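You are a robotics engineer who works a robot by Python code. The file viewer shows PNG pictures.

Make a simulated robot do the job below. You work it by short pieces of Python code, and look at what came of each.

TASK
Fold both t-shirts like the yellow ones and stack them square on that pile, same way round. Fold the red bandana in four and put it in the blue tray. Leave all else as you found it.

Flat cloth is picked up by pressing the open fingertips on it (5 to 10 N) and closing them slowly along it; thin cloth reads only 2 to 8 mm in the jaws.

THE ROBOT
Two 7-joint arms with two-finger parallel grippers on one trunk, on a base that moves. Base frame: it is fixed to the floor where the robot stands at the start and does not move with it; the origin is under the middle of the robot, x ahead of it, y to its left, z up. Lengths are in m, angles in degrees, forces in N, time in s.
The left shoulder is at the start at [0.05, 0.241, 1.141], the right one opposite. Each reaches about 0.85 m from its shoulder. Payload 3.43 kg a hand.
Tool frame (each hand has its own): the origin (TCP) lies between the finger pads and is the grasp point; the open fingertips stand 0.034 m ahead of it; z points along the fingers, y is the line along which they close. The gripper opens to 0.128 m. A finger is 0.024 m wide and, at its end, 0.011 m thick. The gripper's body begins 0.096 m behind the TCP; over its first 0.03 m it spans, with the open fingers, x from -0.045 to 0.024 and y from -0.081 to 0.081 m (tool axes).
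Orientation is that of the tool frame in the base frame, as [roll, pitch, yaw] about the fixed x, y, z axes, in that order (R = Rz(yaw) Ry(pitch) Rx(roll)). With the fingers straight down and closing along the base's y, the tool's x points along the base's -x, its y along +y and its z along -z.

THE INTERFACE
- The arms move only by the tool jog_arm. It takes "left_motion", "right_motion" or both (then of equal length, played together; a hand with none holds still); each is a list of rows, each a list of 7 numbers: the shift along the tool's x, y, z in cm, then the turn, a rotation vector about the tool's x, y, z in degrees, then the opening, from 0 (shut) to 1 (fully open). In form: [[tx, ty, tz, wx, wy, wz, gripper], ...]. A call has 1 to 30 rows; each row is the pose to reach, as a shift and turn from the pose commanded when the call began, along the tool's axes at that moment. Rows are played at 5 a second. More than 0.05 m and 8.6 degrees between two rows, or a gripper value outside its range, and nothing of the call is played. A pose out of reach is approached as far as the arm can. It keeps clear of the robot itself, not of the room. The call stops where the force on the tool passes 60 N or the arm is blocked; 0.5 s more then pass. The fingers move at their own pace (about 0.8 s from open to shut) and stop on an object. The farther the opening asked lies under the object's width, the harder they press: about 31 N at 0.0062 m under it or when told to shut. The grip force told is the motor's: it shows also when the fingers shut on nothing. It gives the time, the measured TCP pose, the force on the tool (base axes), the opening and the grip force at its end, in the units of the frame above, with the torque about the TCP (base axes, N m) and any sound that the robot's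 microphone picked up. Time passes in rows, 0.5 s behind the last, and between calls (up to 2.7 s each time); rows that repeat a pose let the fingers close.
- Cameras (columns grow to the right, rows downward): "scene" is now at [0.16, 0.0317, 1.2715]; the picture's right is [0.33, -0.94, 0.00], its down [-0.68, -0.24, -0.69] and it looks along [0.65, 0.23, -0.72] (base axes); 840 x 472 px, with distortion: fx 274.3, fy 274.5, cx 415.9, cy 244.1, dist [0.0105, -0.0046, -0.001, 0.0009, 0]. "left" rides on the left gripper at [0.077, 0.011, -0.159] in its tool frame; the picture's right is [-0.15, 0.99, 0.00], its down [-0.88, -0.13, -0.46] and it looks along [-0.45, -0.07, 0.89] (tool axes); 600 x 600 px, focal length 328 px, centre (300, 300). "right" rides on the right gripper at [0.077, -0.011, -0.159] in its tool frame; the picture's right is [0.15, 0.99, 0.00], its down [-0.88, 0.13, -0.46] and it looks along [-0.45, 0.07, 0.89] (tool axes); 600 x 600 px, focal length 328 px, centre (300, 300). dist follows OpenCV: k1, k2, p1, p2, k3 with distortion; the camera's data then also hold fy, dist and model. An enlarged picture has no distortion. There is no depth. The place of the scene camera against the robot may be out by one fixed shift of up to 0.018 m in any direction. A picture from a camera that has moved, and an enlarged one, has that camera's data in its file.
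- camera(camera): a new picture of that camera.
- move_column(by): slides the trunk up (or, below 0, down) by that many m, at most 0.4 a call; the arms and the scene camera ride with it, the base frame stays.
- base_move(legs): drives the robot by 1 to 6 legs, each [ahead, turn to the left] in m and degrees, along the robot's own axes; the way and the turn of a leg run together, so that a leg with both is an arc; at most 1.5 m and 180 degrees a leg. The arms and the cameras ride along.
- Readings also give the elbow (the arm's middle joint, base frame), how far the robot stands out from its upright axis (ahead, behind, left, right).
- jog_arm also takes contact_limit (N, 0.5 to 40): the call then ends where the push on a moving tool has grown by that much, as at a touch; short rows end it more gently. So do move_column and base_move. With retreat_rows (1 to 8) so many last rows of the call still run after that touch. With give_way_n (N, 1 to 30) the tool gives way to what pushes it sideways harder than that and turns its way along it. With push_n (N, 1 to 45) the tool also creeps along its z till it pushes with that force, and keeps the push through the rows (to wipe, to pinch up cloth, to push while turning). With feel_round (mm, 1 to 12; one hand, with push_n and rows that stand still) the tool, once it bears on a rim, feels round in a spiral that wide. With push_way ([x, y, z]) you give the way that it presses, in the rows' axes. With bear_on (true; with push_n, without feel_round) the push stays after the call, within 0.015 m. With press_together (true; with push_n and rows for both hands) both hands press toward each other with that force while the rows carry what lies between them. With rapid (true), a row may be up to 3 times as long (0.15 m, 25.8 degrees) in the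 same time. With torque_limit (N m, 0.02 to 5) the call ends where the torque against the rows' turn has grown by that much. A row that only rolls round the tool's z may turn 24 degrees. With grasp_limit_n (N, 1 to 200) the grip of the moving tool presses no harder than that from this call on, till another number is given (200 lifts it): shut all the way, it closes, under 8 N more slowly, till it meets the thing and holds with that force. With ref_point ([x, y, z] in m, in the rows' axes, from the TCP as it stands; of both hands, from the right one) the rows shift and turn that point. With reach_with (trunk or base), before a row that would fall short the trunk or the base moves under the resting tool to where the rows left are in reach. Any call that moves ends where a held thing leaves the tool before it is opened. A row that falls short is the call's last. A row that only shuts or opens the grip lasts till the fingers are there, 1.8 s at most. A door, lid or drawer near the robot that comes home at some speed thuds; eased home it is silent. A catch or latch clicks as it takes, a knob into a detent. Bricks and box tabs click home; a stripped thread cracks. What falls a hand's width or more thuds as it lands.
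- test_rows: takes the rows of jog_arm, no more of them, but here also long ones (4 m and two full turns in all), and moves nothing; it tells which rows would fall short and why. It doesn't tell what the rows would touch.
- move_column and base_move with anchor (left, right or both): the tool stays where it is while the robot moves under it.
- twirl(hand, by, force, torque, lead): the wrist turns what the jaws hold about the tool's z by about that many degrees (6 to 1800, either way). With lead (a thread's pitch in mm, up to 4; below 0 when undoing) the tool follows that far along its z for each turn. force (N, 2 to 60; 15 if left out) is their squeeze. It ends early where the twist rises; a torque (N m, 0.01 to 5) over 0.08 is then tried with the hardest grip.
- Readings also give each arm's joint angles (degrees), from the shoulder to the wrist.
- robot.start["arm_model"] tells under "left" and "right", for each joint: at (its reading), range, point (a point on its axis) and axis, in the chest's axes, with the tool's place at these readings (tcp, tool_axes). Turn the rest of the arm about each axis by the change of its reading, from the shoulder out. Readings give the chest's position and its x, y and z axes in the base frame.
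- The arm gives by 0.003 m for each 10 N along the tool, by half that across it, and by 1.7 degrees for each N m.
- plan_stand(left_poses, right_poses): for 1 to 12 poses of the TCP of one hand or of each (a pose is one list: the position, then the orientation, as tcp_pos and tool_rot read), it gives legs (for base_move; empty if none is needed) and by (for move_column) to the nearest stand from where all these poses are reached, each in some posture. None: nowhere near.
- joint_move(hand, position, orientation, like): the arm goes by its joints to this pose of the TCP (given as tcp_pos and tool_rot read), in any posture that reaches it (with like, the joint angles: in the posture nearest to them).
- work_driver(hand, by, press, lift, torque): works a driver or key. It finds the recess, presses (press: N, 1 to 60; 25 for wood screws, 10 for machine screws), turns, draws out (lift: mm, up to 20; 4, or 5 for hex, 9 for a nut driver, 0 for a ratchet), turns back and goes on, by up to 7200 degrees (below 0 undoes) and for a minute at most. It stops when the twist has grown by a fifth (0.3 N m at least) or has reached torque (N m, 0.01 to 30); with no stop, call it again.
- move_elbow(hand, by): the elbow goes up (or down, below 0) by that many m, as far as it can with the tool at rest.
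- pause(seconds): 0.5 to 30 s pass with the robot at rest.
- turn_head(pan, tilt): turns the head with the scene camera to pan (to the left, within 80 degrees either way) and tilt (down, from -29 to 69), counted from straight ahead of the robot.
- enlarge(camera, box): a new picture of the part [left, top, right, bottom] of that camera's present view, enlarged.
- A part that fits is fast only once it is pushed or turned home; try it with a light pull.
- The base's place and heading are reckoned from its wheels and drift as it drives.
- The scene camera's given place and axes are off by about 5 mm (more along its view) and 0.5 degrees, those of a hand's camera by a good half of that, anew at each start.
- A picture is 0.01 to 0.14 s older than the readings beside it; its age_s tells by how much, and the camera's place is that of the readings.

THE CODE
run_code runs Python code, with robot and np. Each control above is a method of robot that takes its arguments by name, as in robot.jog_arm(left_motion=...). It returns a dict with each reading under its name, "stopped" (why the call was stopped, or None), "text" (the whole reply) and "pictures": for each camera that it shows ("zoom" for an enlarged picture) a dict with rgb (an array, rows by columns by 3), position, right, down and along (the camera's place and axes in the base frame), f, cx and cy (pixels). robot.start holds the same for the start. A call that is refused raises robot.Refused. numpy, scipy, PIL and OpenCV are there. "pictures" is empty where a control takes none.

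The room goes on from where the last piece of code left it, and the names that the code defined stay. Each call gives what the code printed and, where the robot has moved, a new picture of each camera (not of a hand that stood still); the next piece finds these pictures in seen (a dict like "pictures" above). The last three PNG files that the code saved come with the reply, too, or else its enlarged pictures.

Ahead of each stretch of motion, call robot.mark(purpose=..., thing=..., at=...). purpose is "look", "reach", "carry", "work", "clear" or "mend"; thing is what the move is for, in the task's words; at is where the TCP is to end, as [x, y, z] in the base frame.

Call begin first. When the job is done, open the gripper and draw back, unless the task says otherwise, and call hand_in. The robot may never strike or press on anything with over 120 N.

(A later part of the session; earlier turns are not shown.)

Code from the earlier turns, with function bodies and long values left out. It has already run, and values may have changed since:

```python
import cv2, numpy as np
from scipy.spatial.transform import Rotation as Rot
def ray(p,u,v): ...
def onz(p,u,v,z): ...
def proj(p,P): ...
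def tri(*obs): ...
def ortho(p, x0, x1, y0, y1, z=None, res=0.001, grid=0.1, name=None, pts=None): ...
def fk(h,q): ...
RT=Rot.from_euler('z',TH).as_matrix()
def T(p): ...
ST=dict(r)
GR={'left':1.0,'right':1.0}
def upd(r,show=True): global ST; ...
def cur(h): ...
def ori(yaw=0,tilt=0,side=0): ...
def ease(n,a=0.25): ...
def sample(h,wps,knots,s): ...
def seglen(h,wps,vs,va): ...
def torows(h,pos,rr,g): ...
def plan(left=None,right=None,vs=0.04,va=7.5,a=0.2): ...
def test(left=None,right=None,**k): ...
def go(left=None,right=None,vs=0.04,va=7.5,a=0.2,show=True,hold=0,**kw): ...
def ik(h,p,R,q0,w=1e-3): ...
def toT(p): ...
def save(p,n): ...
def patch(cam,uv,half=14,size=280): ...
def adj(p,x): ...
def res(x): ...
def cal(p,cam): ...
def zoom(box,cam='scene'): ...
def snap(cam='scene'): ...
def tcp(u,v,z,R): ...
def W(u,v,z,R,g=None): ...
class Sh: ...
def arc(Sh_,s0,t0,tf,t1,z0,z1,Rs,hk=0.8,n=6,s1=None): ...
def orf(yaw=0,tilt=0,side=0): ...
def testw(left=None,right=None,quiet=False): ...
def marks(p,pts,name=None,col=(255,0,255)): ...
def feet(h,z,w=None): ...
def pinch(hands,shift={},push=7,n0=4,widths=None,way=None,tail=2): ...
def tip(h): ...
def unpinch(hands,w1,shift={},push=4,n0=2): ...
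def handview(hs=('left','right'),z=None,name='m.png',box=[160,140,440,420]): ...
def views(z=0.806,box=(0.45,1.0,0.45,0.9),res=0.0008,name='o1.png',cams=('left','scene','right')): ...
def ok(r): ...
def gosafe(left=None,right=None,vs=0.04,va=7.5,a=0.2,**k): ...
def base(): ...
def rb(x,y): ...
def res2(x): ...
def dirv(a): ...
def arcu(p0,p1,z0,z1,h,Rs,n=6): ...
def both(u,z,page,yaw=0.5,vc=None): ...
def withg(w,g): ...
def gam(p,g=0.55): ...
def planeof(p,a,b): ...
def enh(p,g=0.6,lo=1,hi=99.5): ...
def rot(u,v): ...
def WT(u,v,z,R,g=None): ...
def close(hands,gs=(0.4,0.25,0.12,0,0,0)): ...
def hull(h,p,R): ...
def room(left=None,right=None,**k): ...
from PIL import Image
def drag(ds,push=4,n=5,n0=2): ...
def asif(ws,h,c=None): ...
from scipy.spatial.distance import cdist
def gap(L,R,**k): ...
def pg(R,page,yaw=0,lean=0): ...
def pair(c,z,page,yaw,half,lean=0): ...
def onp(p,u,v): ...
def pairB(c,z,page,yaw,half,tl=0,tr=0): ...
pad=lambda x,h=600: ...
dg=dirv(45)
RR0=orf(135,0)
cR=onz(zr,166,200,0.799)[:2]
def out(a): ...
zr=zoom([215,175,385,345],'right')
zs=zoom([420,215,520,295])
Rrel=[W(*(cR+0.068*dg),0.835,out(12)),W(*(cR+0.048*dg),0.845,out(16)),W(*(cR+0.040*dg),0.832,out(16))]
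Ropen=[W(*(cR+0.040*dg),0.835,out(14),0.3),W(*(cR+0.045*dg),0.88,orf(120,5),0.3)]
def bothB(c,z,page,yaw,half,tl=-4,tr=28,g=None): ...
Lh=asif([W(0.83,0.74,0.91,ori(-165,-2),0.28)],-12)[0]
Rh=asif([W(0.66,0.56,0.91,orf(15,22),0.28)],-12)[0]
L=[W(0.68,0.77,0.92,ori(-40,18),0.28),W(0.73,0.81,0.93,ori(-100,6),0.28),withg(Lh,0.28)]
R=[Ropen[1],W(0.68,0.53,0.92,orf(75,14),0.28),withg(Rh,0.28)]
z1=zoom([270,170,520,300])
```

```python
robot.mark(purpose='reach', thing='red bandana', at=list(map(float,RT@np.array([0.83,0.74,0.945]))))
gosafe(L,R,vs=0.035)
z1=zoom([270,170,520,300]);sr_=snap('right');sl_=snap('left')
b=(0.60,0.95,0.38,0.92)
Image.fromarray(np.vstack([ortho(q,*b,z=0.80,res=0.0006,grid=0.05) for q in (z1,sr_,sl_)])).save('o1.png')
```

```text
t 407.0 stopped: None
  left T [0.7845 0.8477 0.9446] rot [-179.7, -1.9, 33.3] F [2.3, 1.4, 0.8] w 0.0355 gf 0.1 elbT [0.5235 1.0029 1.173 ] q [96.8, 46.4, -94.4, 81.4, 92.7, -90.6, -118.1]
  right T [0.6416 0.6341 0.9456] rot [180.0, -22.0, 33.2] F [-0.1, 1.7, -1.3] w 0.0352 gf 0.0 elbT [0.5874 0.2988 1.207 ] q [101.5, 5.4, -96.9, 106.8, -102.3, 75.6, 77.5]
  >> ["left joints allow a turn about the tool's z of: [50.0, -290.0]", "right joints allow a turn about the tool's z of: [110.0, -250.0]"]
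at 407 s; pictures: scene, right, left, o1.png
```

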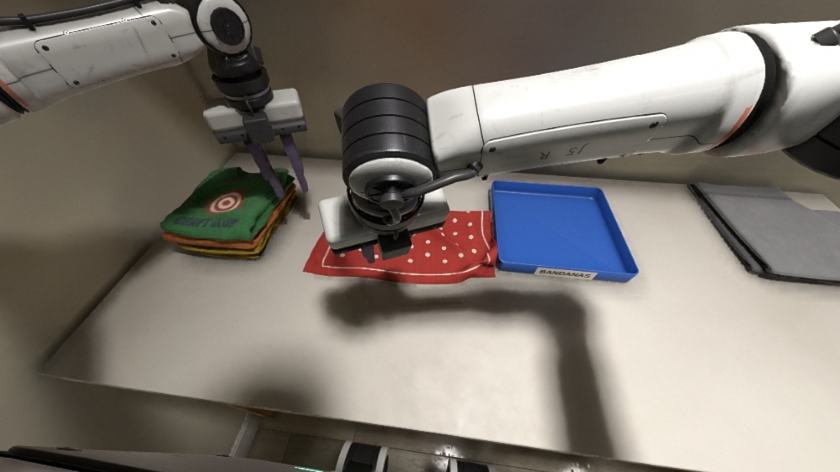

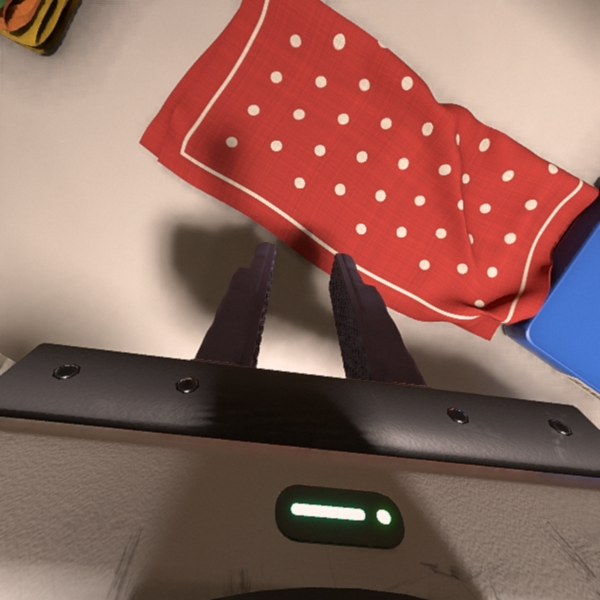

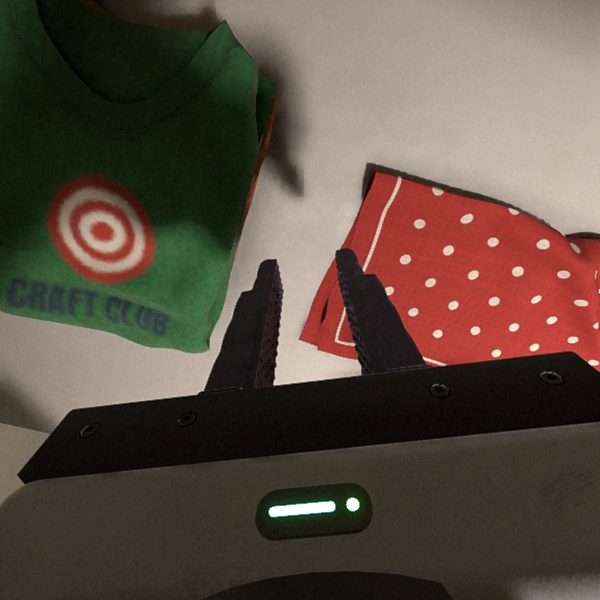

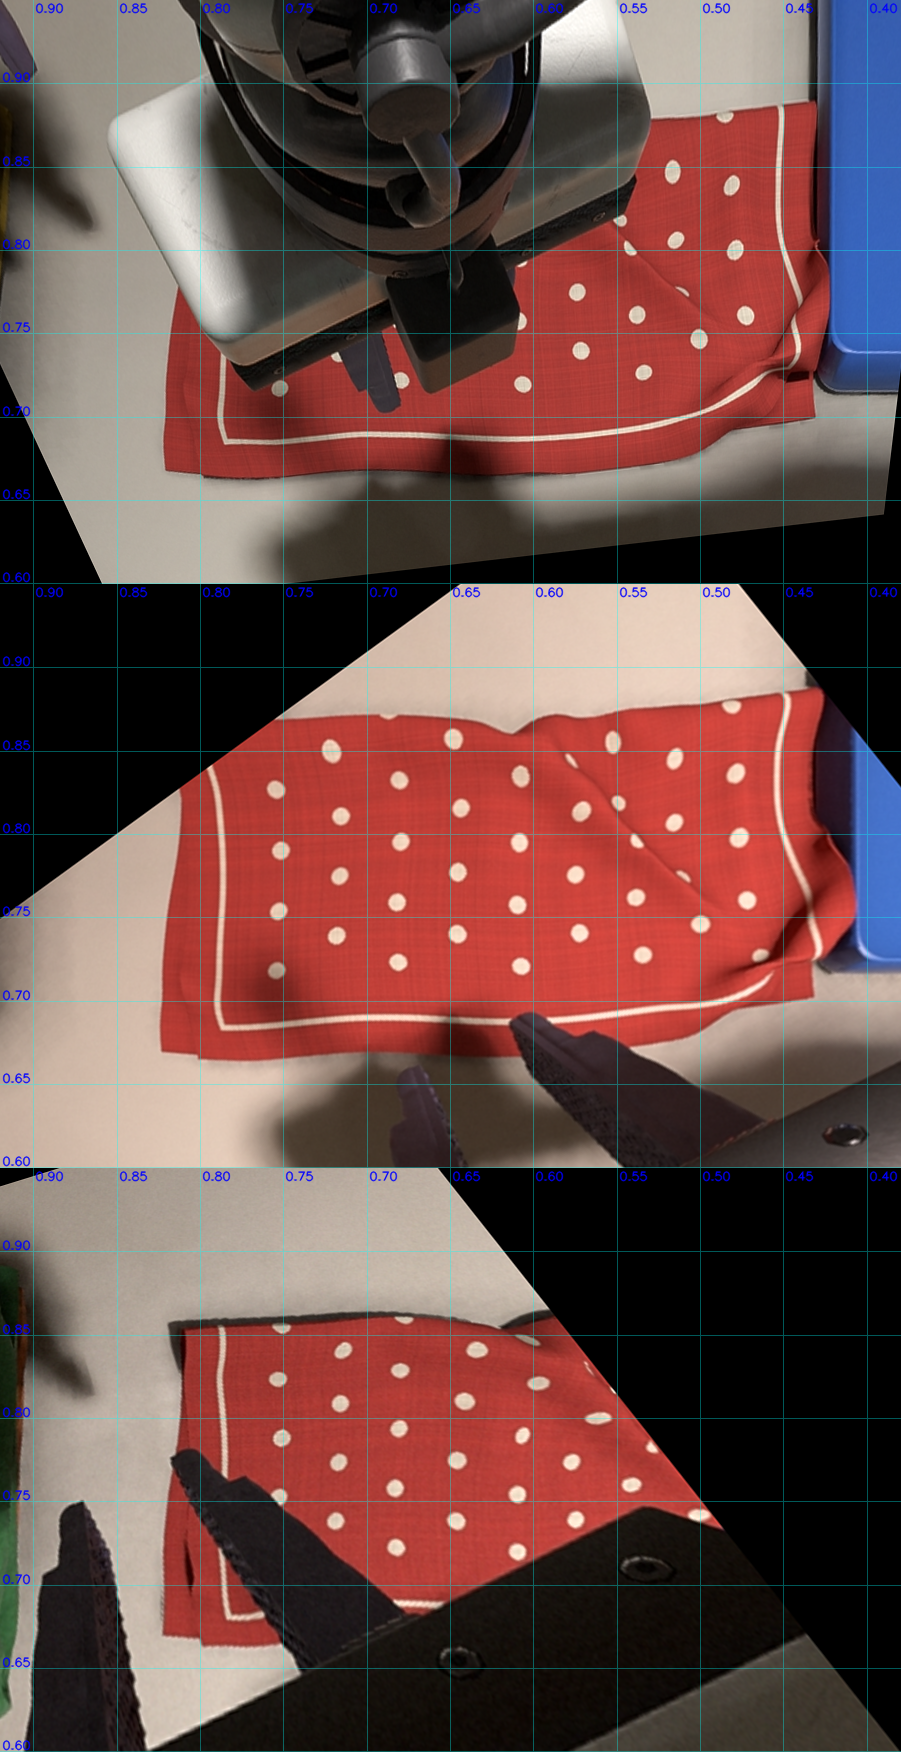

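```python
upd(robot.base_move(legs=[[0,-11]]),False);print(base())
sr_=snap('right');sl_=snap('left');z1=zoom([200,160,470,320])
b=(0.60,0.95,0.38,0.92)
Image.fromarray(np.vstack([ortho(q,*b,z=0.80,res=0.0006,grid=0.05) for q in (sr_,sl_)])).save('o1.png')
print(tip('left'),tip('right'))
```

```text
(array([0.2381, 0.5557]), -11.7)
[0.8307 0.7403 0.9103] [0.6611 0.5601 0.9095]
at 408 s; pictures: scene, right, left, o1.png
```

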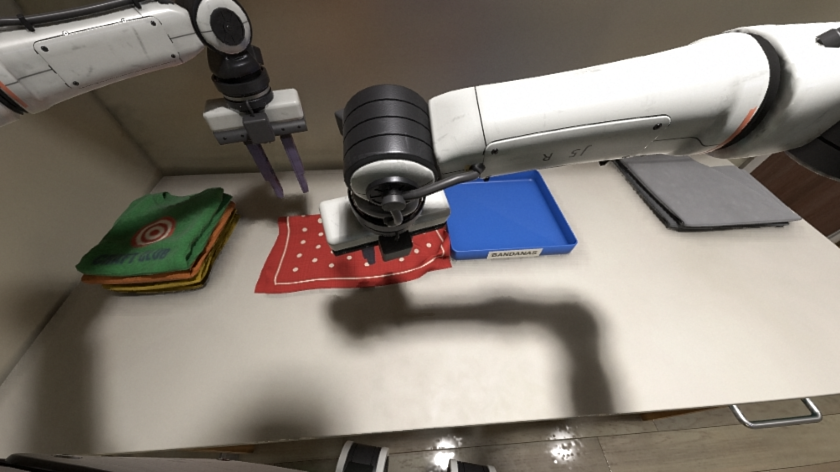

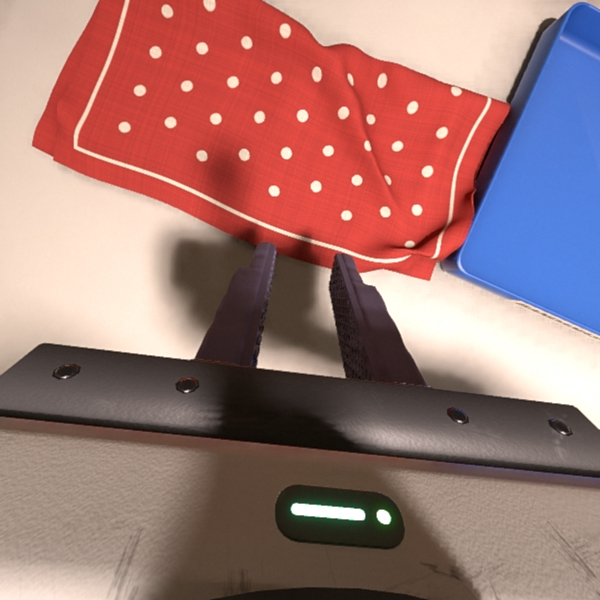

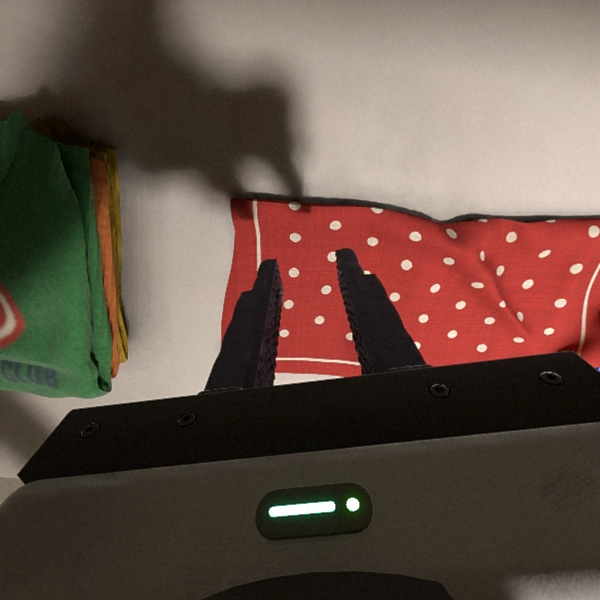

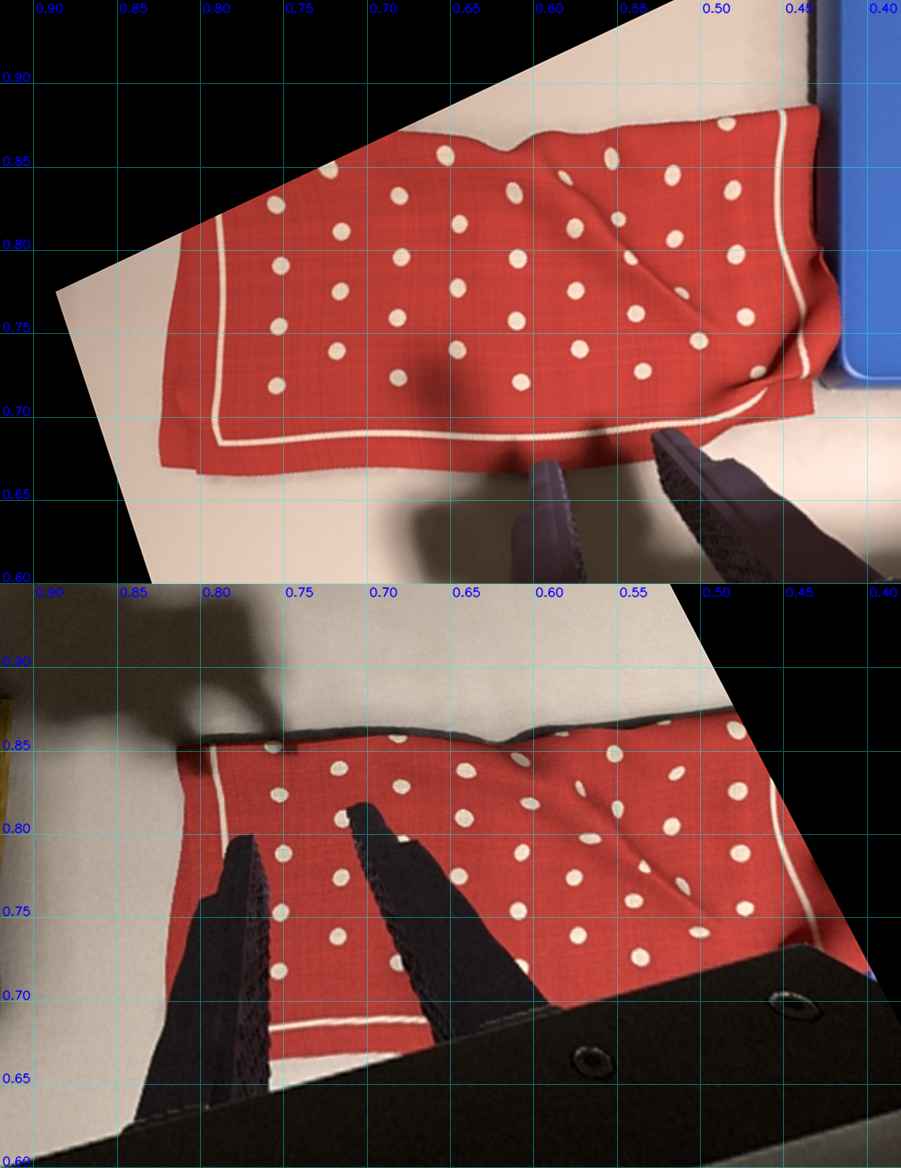

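```python
w0=0.034;gB=w0/0.128
RR0=orf(2,27);RL0=ori(-178,-6)
pr=np.array([0.684,0.612])
R=[W(0.678,0.60,0.85,RR0,gB),W(*pr,0.82,RR0,gB),W(*pr,0.8035,RR0,gB)]
L=[W(0.825,0.70,0.895,ori(-172,-4),0.2),W(0.82,0.65,0.875,RL0,0.15),W(0.82,0.63,0.86,RL0,0.15)]
print(gap(L,R))
robot.mark(purpose='mend', thing='red bandana', at=list(map(float,RT@R[-1][0])))
gosafe(L,R,vs=0.025,show=False)
zr=zoom([200,160,400,360],'right');Image.fromarray(marks(zr,feet('right',0.80))).save('m0.png')
pinch(['right'],{},push=6,tail=3,widths=[0.030,0.026,0.022,0.018,0.014,0.0])
zr=zoom([200,160,400,360],'right');save(zr,'m.png');print(tip('right'))
```

```text
[0.113 0.095 0.077 0.061 0.064]
t 419.7 stopped: None
  left T [0.8161 0.6306 0.8962] rot [-179.8, -5.9, 9.6] F [2.7, 0.4, 0.5] w 0.0205 gf 0.1 elbT [0.6309 0.8821 1.154 ] q [91.4, 34.3, -95.5, 83.8, 86.3, -83.0, -115.9]
  right T [0.6687 0.6119 0.8375] rot [-179.9, -27.2, 9.6] F [0.2, 0.9, 6.5] w 0.0076 gf 13.4 elbT [0.5471 0.3222 1.143 ] q [90.0, -10.7, -108.6, 92.4, -119.2, 72.9, 97.8]
  >> ['left_mean force: [2.59, 0.31, 0.59]', 'right_mean force: [-0.13, 1.43, 5.84]', "right joints allow a turn about the tool's z of: [110.0, -120.0]"]
[0.6842 0.6125 0.8018]
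at 420 s; pictures: scene, right, left, m0.png, m.png
```

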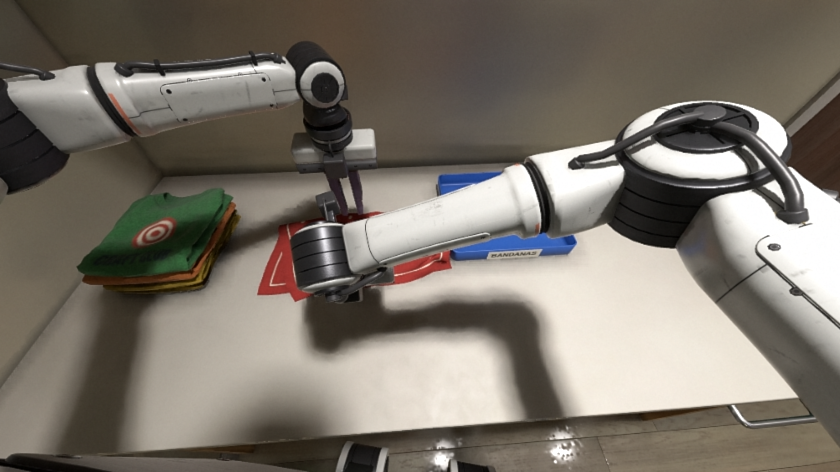

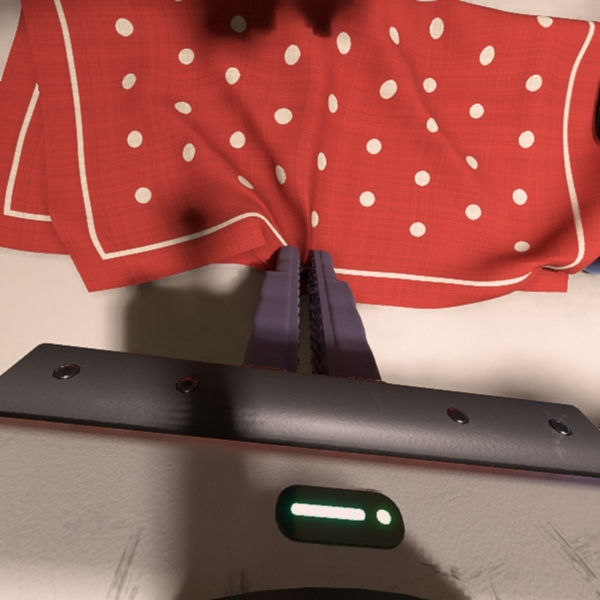

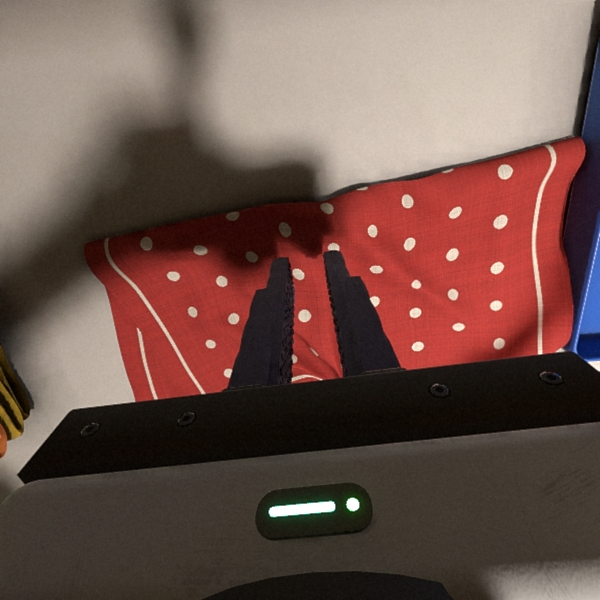

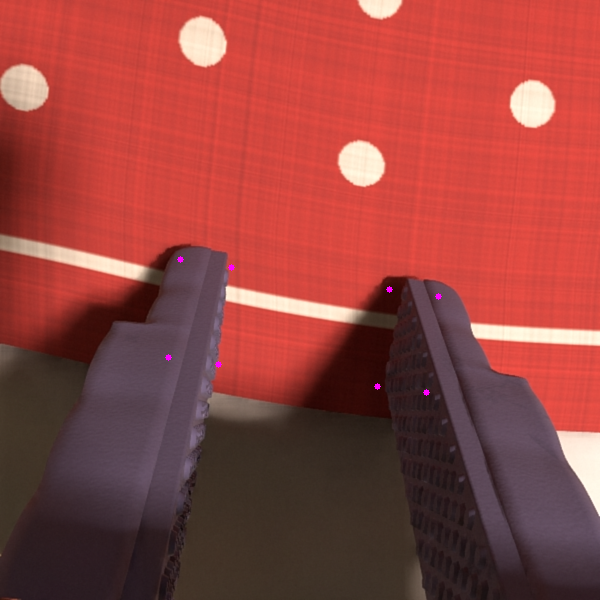

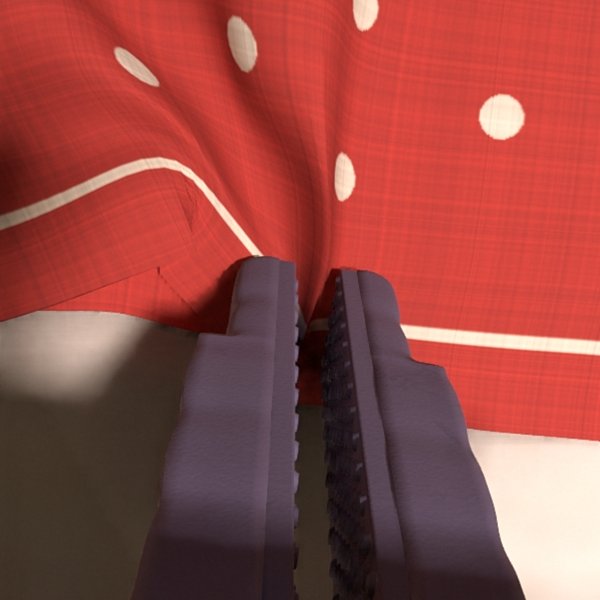

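```python
print(tip('left'),tip('right'),GR,ST['right_gripper_width'])
sr_=snap('right');sl_=snap('left');zr=zoom([0,0,600,340],'right')
b=(0.60,0.95,0.38,0.92)
Image.fromarray(np.vstack([ortho(q,*b,z=0.801,res=0.0006,grid=0.05) for q in (sr_,sl_)])).save('o1.png')
zr=zoom([190,170,370,350],'right');Image.fromarray(gam(zr,0.7)).save('m.png')
zs=zoom([240,200,470,320]);save(zs,'z1.png')
```

```text
[0.8196 0.6309 0.8611] [0.6842 0.6125 0.8018] {'left': 0.15, 'right': 0.0} 0.0076
at 420 s; pictures: o1.png, m.png, z1.png
```

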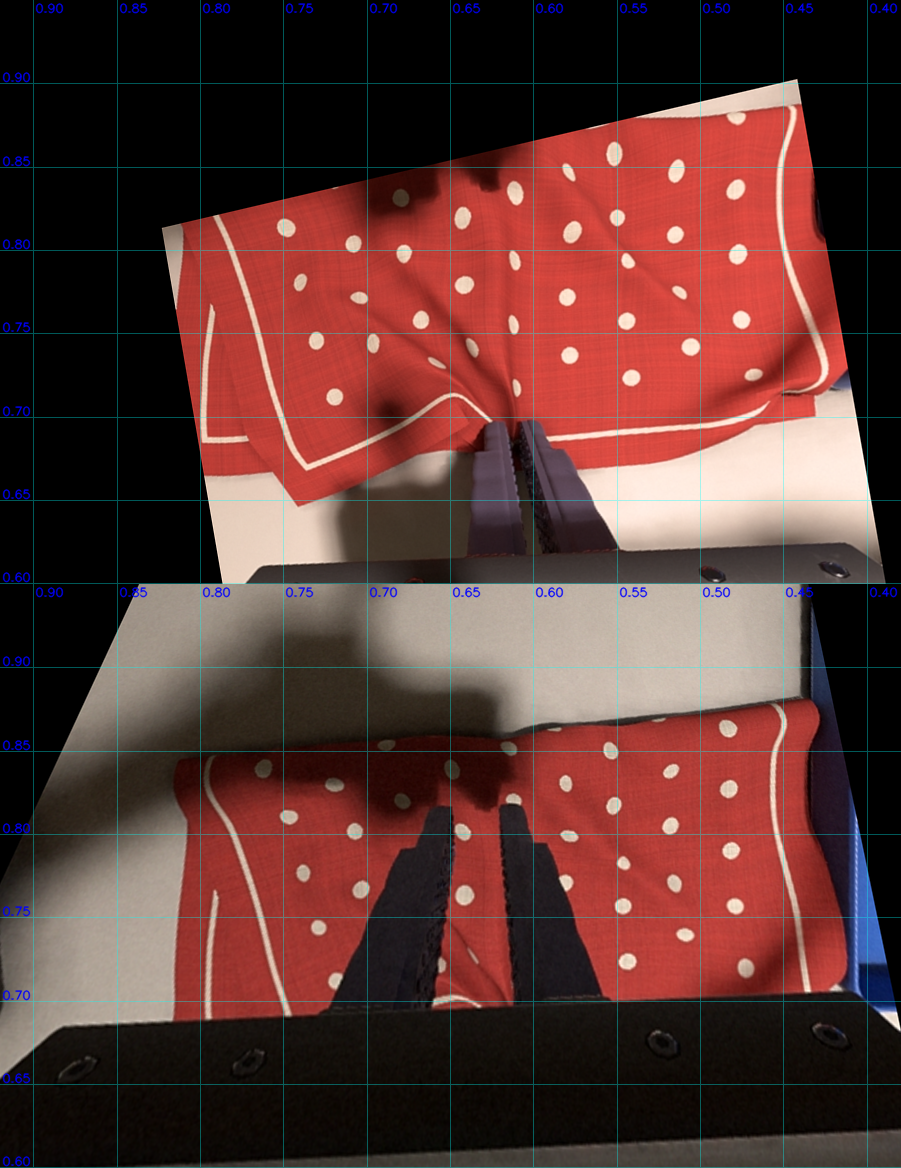

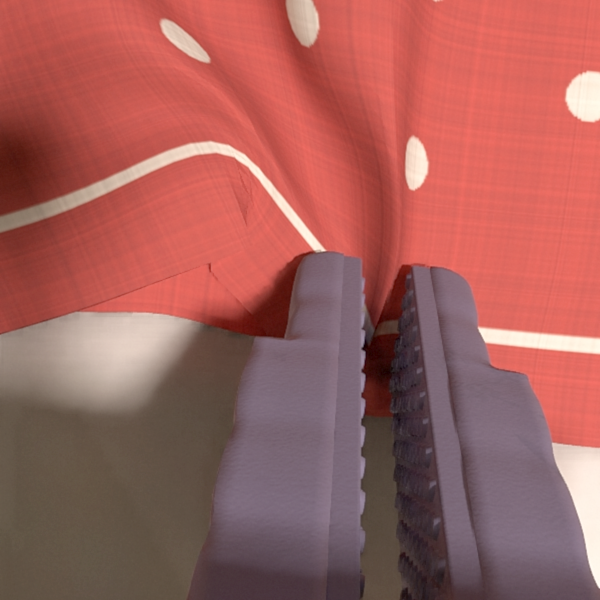

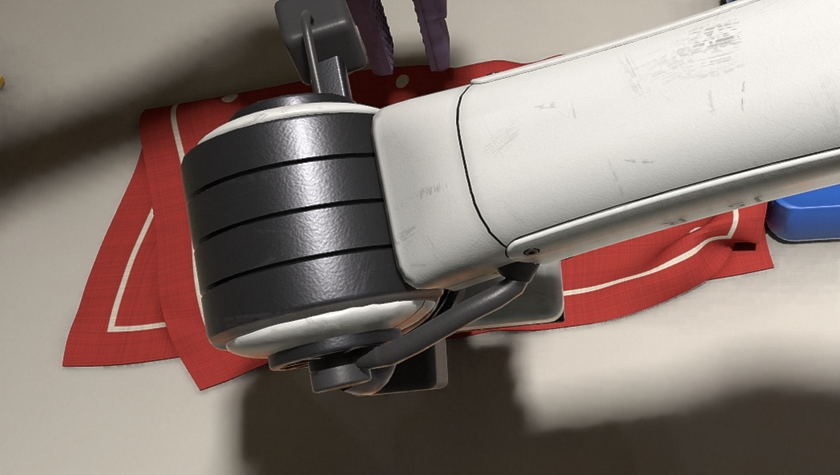

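```python
robot.mark(purpose='mend', thing='red bandana', at=list(map(float,RT@np.array([0.699,0.627,0.84]))))
gosafe(None,[W(0.686,0.615,0.814,RR0),W(0.699,0.628,0.812,RR0)],vs=0.008)
sr_=snap('right');b=(0.60,0.95,0.38,0.92)
ortho(sr_,*b,z=0.801,res=0.0006,grid=0.05,name='o1.png')
zr=zoom([190,170,370,350],'right');Image.fromarray(gam(zr,0.7)).save('m.png')
```

```text
t 421.1 stopped: None
  left T [0.8164 0.6307 0.896 ] rot [-179.8, -5.9, 9.6] F [3.1, 0.4, 0.8] w 0.0205 gf 0.1 elbT [0.6309 0.8821 1.154 ] q [91.4, 34.3, -95.5, 83.8, 86.3, -83.0, -115.9]
  right T [0.6836 0.6271 0.8447] rot [180.0, -27.0, 9.2] F [0.3, -0.5, -1.1] w 0.0076 gf 13.2 elbT [0.546  0.3375 1.143 ] q [89.9, -13.5, -107.2, 86.6, -117.2, 73.1, 94.6]
  >> ["right joints allow a turn about the tool's z of: [100.0, -100.0]"]
at 421 s; pictures: scene, right, o1.png, m.png
```

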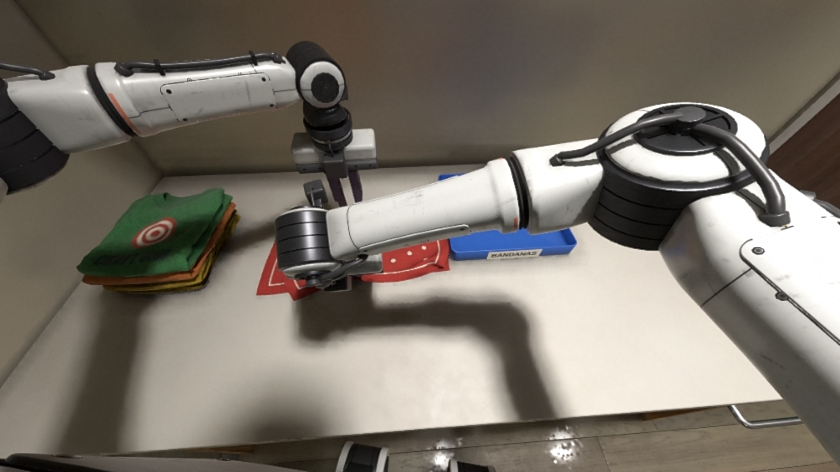

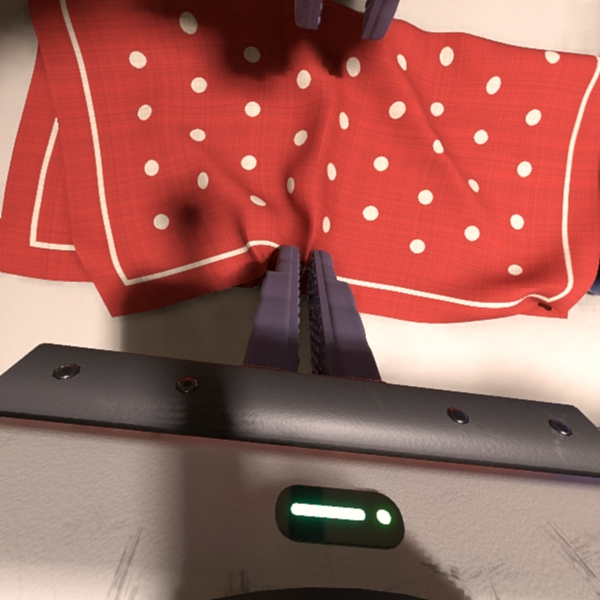

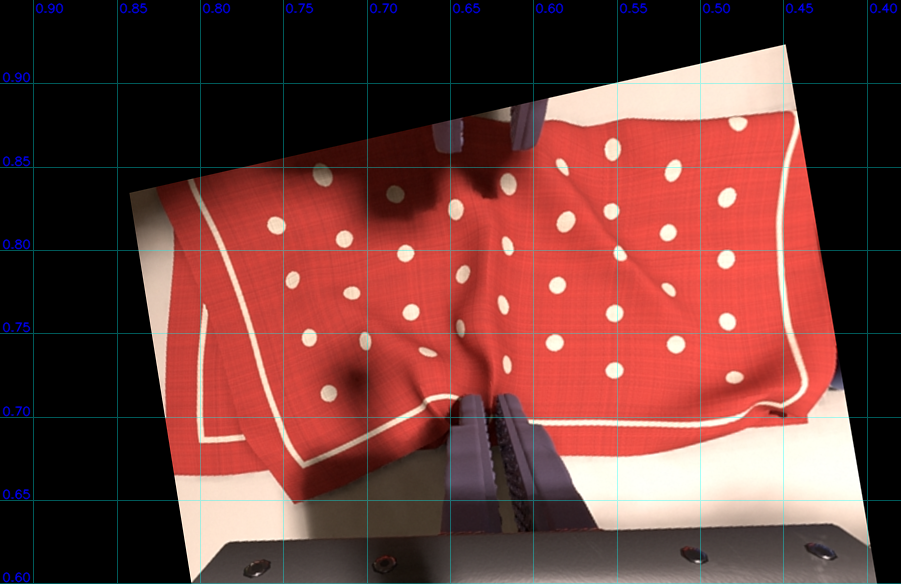

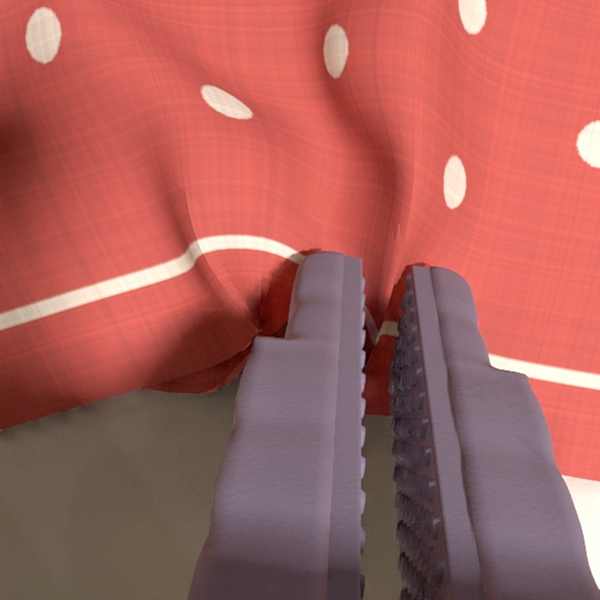

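```python
gosafe(None,[W(0.699,0.628,0.804,RR0)],vs=0.008,show=False)
unpinch(['right'],{'right':0.05},{'right':dirv(-88)},push=3.5,n0=2)
pR=tip('right')
gosafe(None,[W(pR[0]-0.005,pR[1],0.83,RR0),W(0.675,0.62,0.875,RR0,0.25)],vs=0.02)
sr_=snap('right');sl_=snap('left');b=(0.60,0.95,0.38,0.92)
Image.fromarray(np.vstack([ortho(q,*b,z=0.801,res=0.0006,grid=0.05) for q in (sr_,sl_)])).save('o1.png')
```

```text
t 423.9 stopped: None
  left T [0.8162 0.6306 0.8961] rot [-179.8, -5.9, 9.6] F [3.3, 0.5, 0.0] w 0.0205 gf 0.0 elbT [0.6309 0.8821 1.154 ] q [91.4, 34.3, -95.5, 83.8, 86.3, -83.0, -115.9]
  right T [0.6825 0.6488 0.8375] rot [179.9, -27.2, 9.3] F [2.8, -0.1, 1.2] w 0.0505 gf 0.0 elbT [0.5429 0.3601 1.135 ] q [88.4, -17.6, -107.5, 81.9, -117.5, 73.0, 94.2]
  >> ["right joints allow a turn about the tool's z of: [90.0, -10.0]"]
t 425.4 stopped: None
  left T [0.8164 0.6308 0.8959] rot [-179.8, -5.8, 9.6] F [3.0, 0.7, 0.1] w 0.0205 gf 0.0 elbT [0.6309 0.8821 1.154 ] q [91.4, 34.3, -95.5, 83.8, 86.3, -83.0, -115.9]
  right T [0.6606 0.6199 0.9092] rot [180.0, -26.5, 9.6] F [1.1, 1.9, -1.9] w 0.0315 gf 0.1 elbT [0.5459 0.3204 1.177 ] q [96.0, -10.2, -99.8, 94.9, -111.9, 79.9, 95.0]
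  >> ["right joints allow a turn about the tool's z of: [100.0, -270.0]"]
at 425 s; pictures: scene, right, o1.png
```

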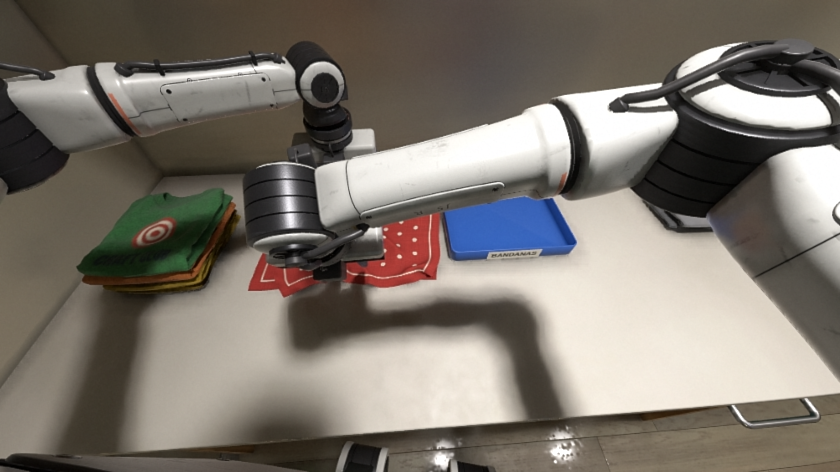

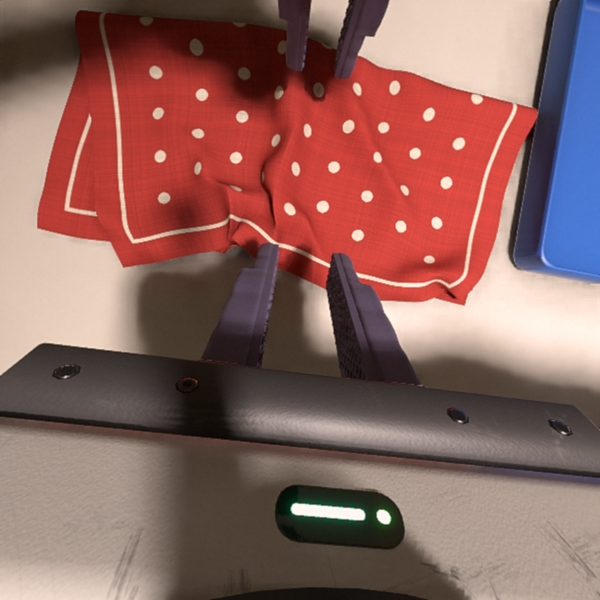

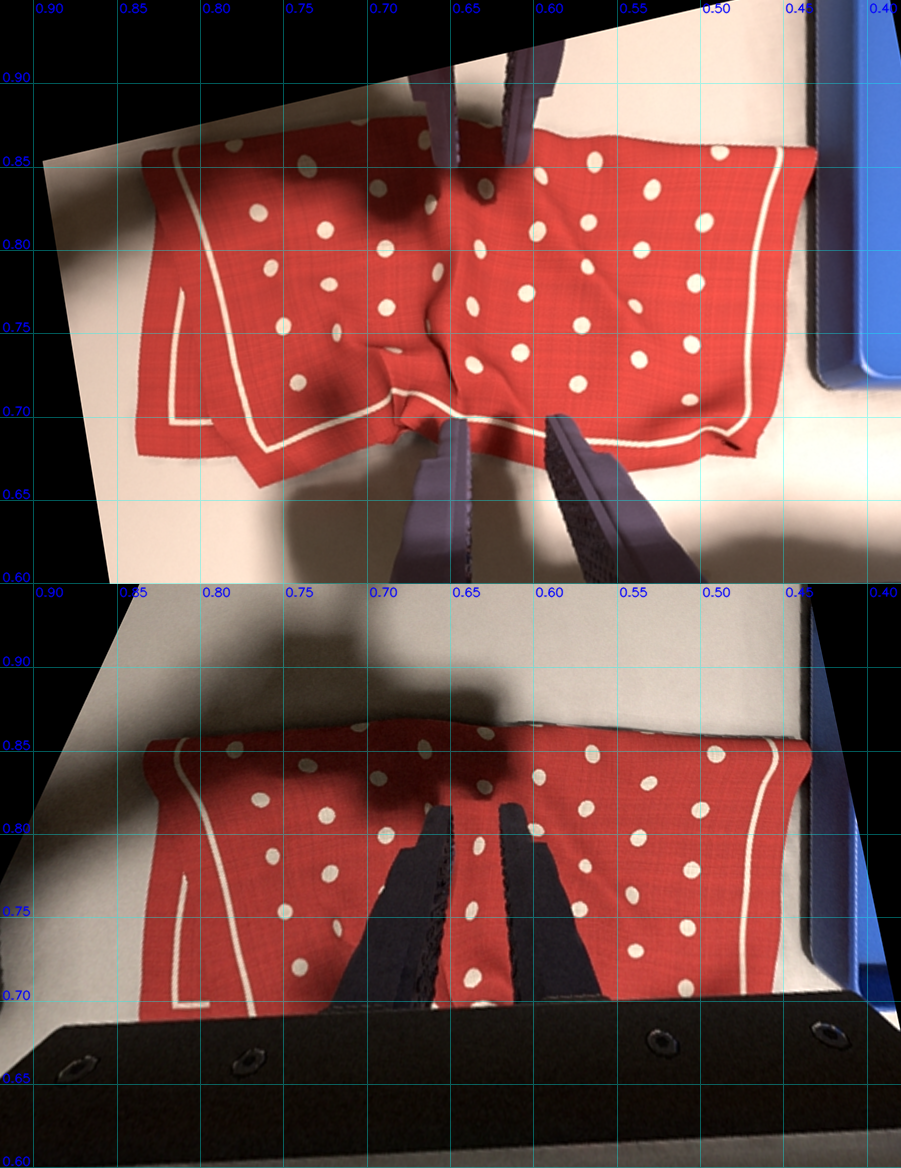

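```python
zr=zoom([400,220,510,330],'right');zs=zoom([390,240,460,295]);zr2=zoom([30,150,250,290],'right')
Image.fromarray(np.hstack([gam(zr,0.7),pad(gam(zs,0.7))])).save('m.png');save(zr2,'z1.png')
```

```text
at 425 s; pictures: m.png, z1.png
```

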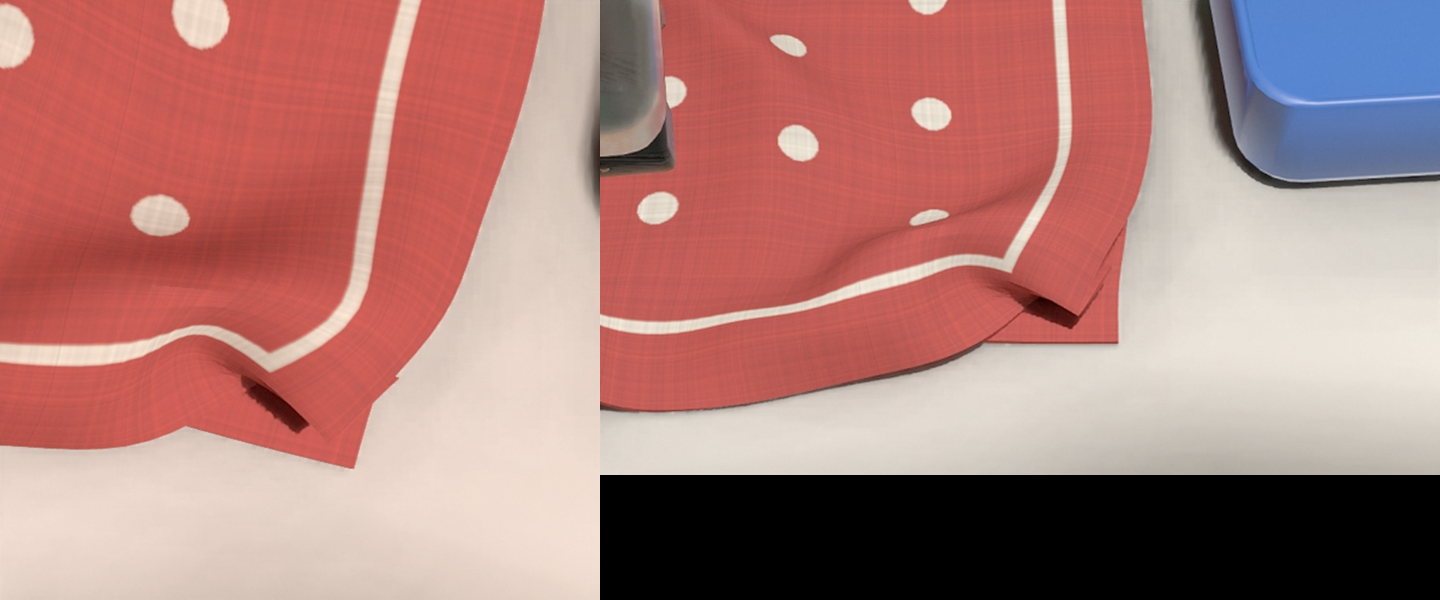

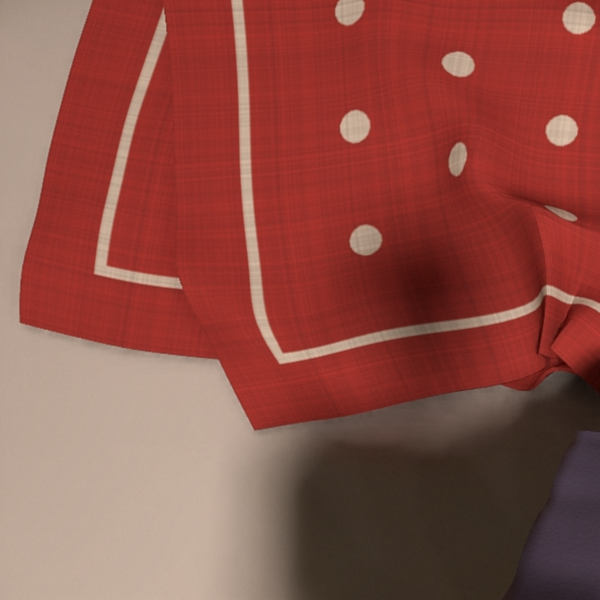

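```python
print(onz(zr,354,468,0.799),onz(zr2,20,322,0.799),onz(zr2,255,430,0.799),onz(zr2,220,358,0.799))
RLw=ori(-178,15);RRw=orf(2,18)
# W places the middle of the finger end; the touching edge lies 0.0116 off it
L=[W(0.76,0.74,0.87,ori(-178,4),0.05),W(0.682,0.815,0.84,RLw,0.0),W(0.679,0.822,0.817,RLw,0.0),W(0.679,0.822,0.804,RLw,0.0)]
R=[W(0.685,0.54,0.86,orf(2,23),0.1),W(0.70,0.492,0.84,RRw,0.0),W(0.70,0.488,0.82,RRw,0.0),W(0.70,0.488,0.805,RRw,0.0)]
room(L,R);print(gap(L,R).min())
r=test(L+[W(0.657,0.757,0.80,RLw),W(0.657,0.83,0.80,RLw)],R+[W(0.70,0.46,0.80,RRw),W(0.70,0.46,0.80,RRw)])
if ok(r):
    robot.mark(purpose='mend', thing='red bandana', at=list(map(float,RT@np.array([0.69,0.461,0.835]))))
    gosafe(L,R,vs=0.03,show=False)
    drag({'left':np.array([0.,0.]),'right':np.array([0.002,-0.027])},push=5,n=4,n0=3)
    zs=zoom([240,200,470,320]);save(zs,'z1.png')
    ortho(zs,0.60,0.95,0.38,0.92,z=0.801,res=0.0006,grid=0.05,name='o1.png');
```

```text
[0.6751 0.4649 0.799 ] [0.677  0.8383 0.799 ] [0.6568 0.765  0.799 ] [0.6768 0.7789 0.799 ]
left shelf gap 0.201 max v 0.906 max u 0.906 min z 0.804 min z over pile 0.925
right shelf gap 0.203 max v 0.687 max u 0.747 min z 0.805 min z over pile None
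0.038
13 rows: every row is in reach
t 429.8 stopped: None
  left T [0.6882 0.8226 0.8377] rot [179.8, 14.7, 9.2] F [4.7, 1.1, 4.0] w 0.0 gf 23.8 elbT [0.5322 1.023  1.13  ] q [82.9, 66.5, -96.3, 100.1, 95.9, -87.8, -133.2]
  right T [0.6926 0.4636 0.839 ] rot [-179.7, -18.3, 9.4] F [1.7, 1.8, 5.0] w 0.0 gf 23.8 elbT [0.5214 0.1864 1.141 ] q [89.4, 15.2, -105.2, 100.9, -112.0, 70.0, 77.8]
  >> ["left joints allow a turn about the tool's z of: [40.0, -300.0]", "right joints allow a turn about the tool's z of: [130.0, -250.0]"]
at 430 s; pictures: scene, right, left, z1.png, o1.png
```

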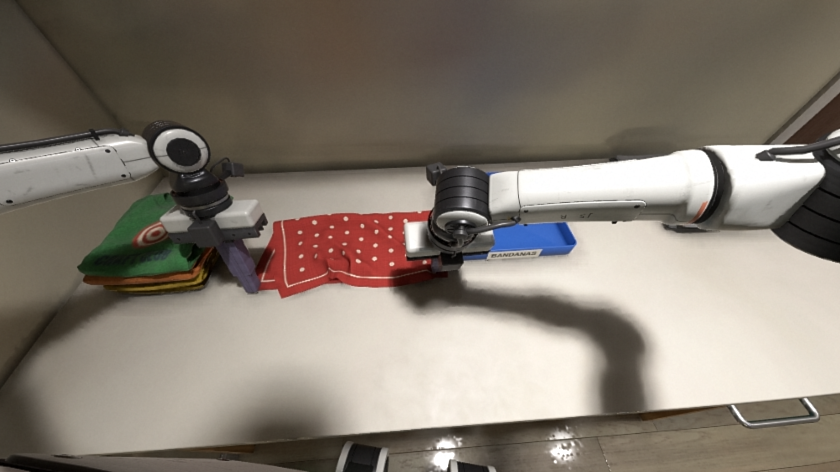

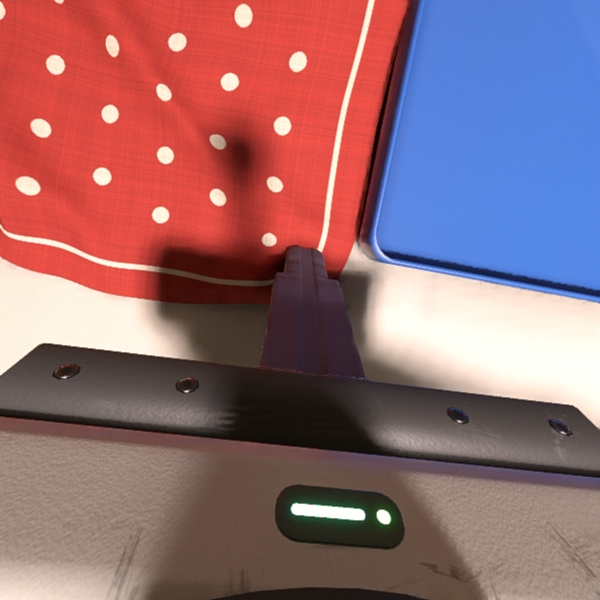

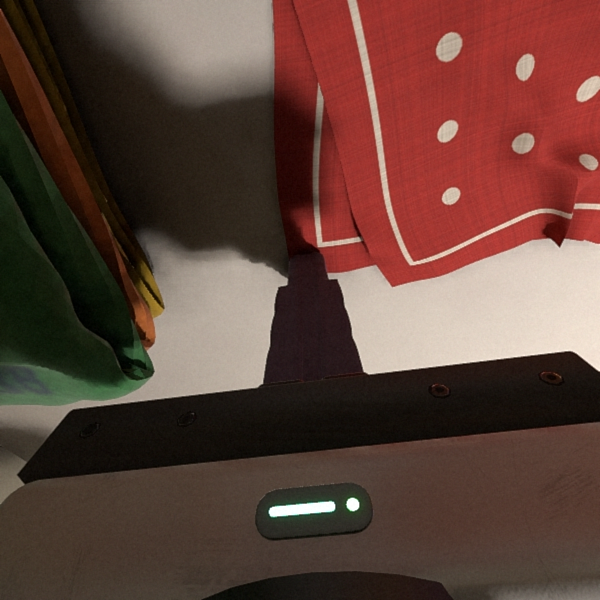

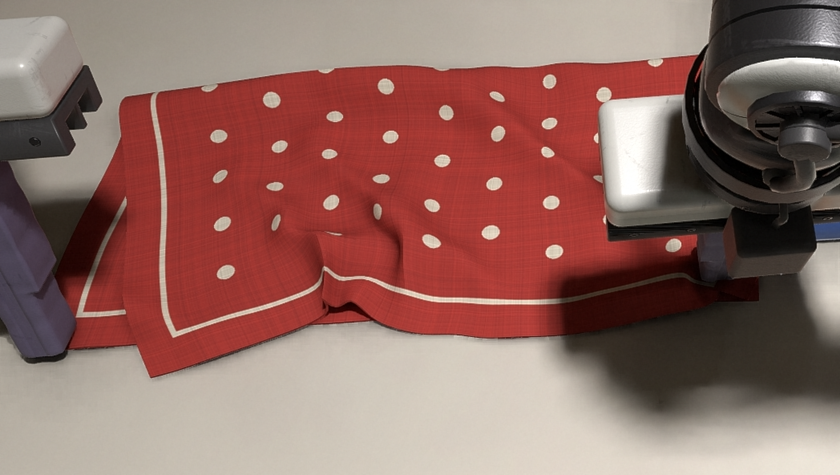

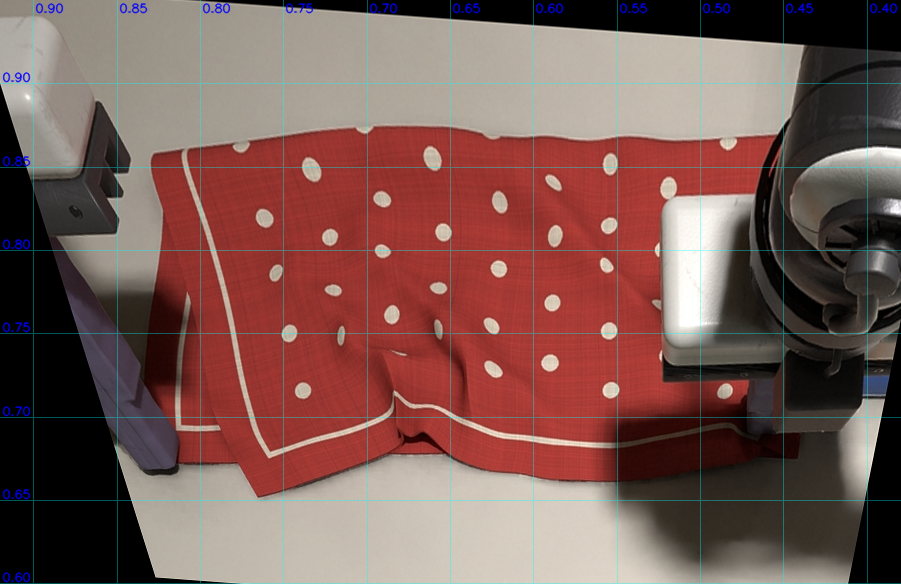

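```python
sl_=snap('left');Tp=onz(sl_,392,287,0.799)[:2];print(Tp,onz(sl_,375,267,0.799))
q=np.array([Tp[0]+0.009-0.0116,Tp[1]-0.009])
L=[W(0.677,0.818,0.822,RLw),W(q[0],q[1]+0.008,0.822,RLw),W(*q,0.804,RLw)]
robot.mark(purpose='mend', thing='red bandana', at=list(map(float,RT@np.array([q[0],q[1]+0.073,0.835]))))
gosafe(L,None,vs=0.02,show=False)
drag({'left':np.array([0.003,0.074]),'right':np.array([0.,0.])},push=4.5,n=8,n0=3)
zs=zoom([240,200,470,320]);save(zs,'z1.png')
ortho(zs,0.60,0.95,0.38,0.92,z=0.801,res=0.0006,grid=0.05,name='o1.png');
```

```text
[0.6548 0.7678] [0.6736 0.7802 0.799 ]
t 434.1 stopped: None
  left T [0.6622 0.8323 0.8378] rot [179.7, 14.9, 9.1] F [4.6, -0.3, 2.2] w 0.0 gf 24.0 elbT [0.5111 1.0388 1.128 ] q [80.1, 71.2, -93.7, 106.0, 94.7, -88.1, -132.0]
  right T [0.6925 0.4623 0.8389] rot [-179.8, -18.3, 9.4] F [-1.9, 2.7, 4.0] w 0.0 gf 24.3 elbT [0.5212 0.1854 1.141 ] q [89.4, 15.3, -105.2, 101.0, -112.0, 70.1, 77.8]
  >> ["left joints allow a turn about the tool's z of: [40.0, -300.0]", "right joints allow a turn about the tool's z of: [130.0, -250.0]"]
at 434 s; pictures: scene, left, z1.png, o1.png
```

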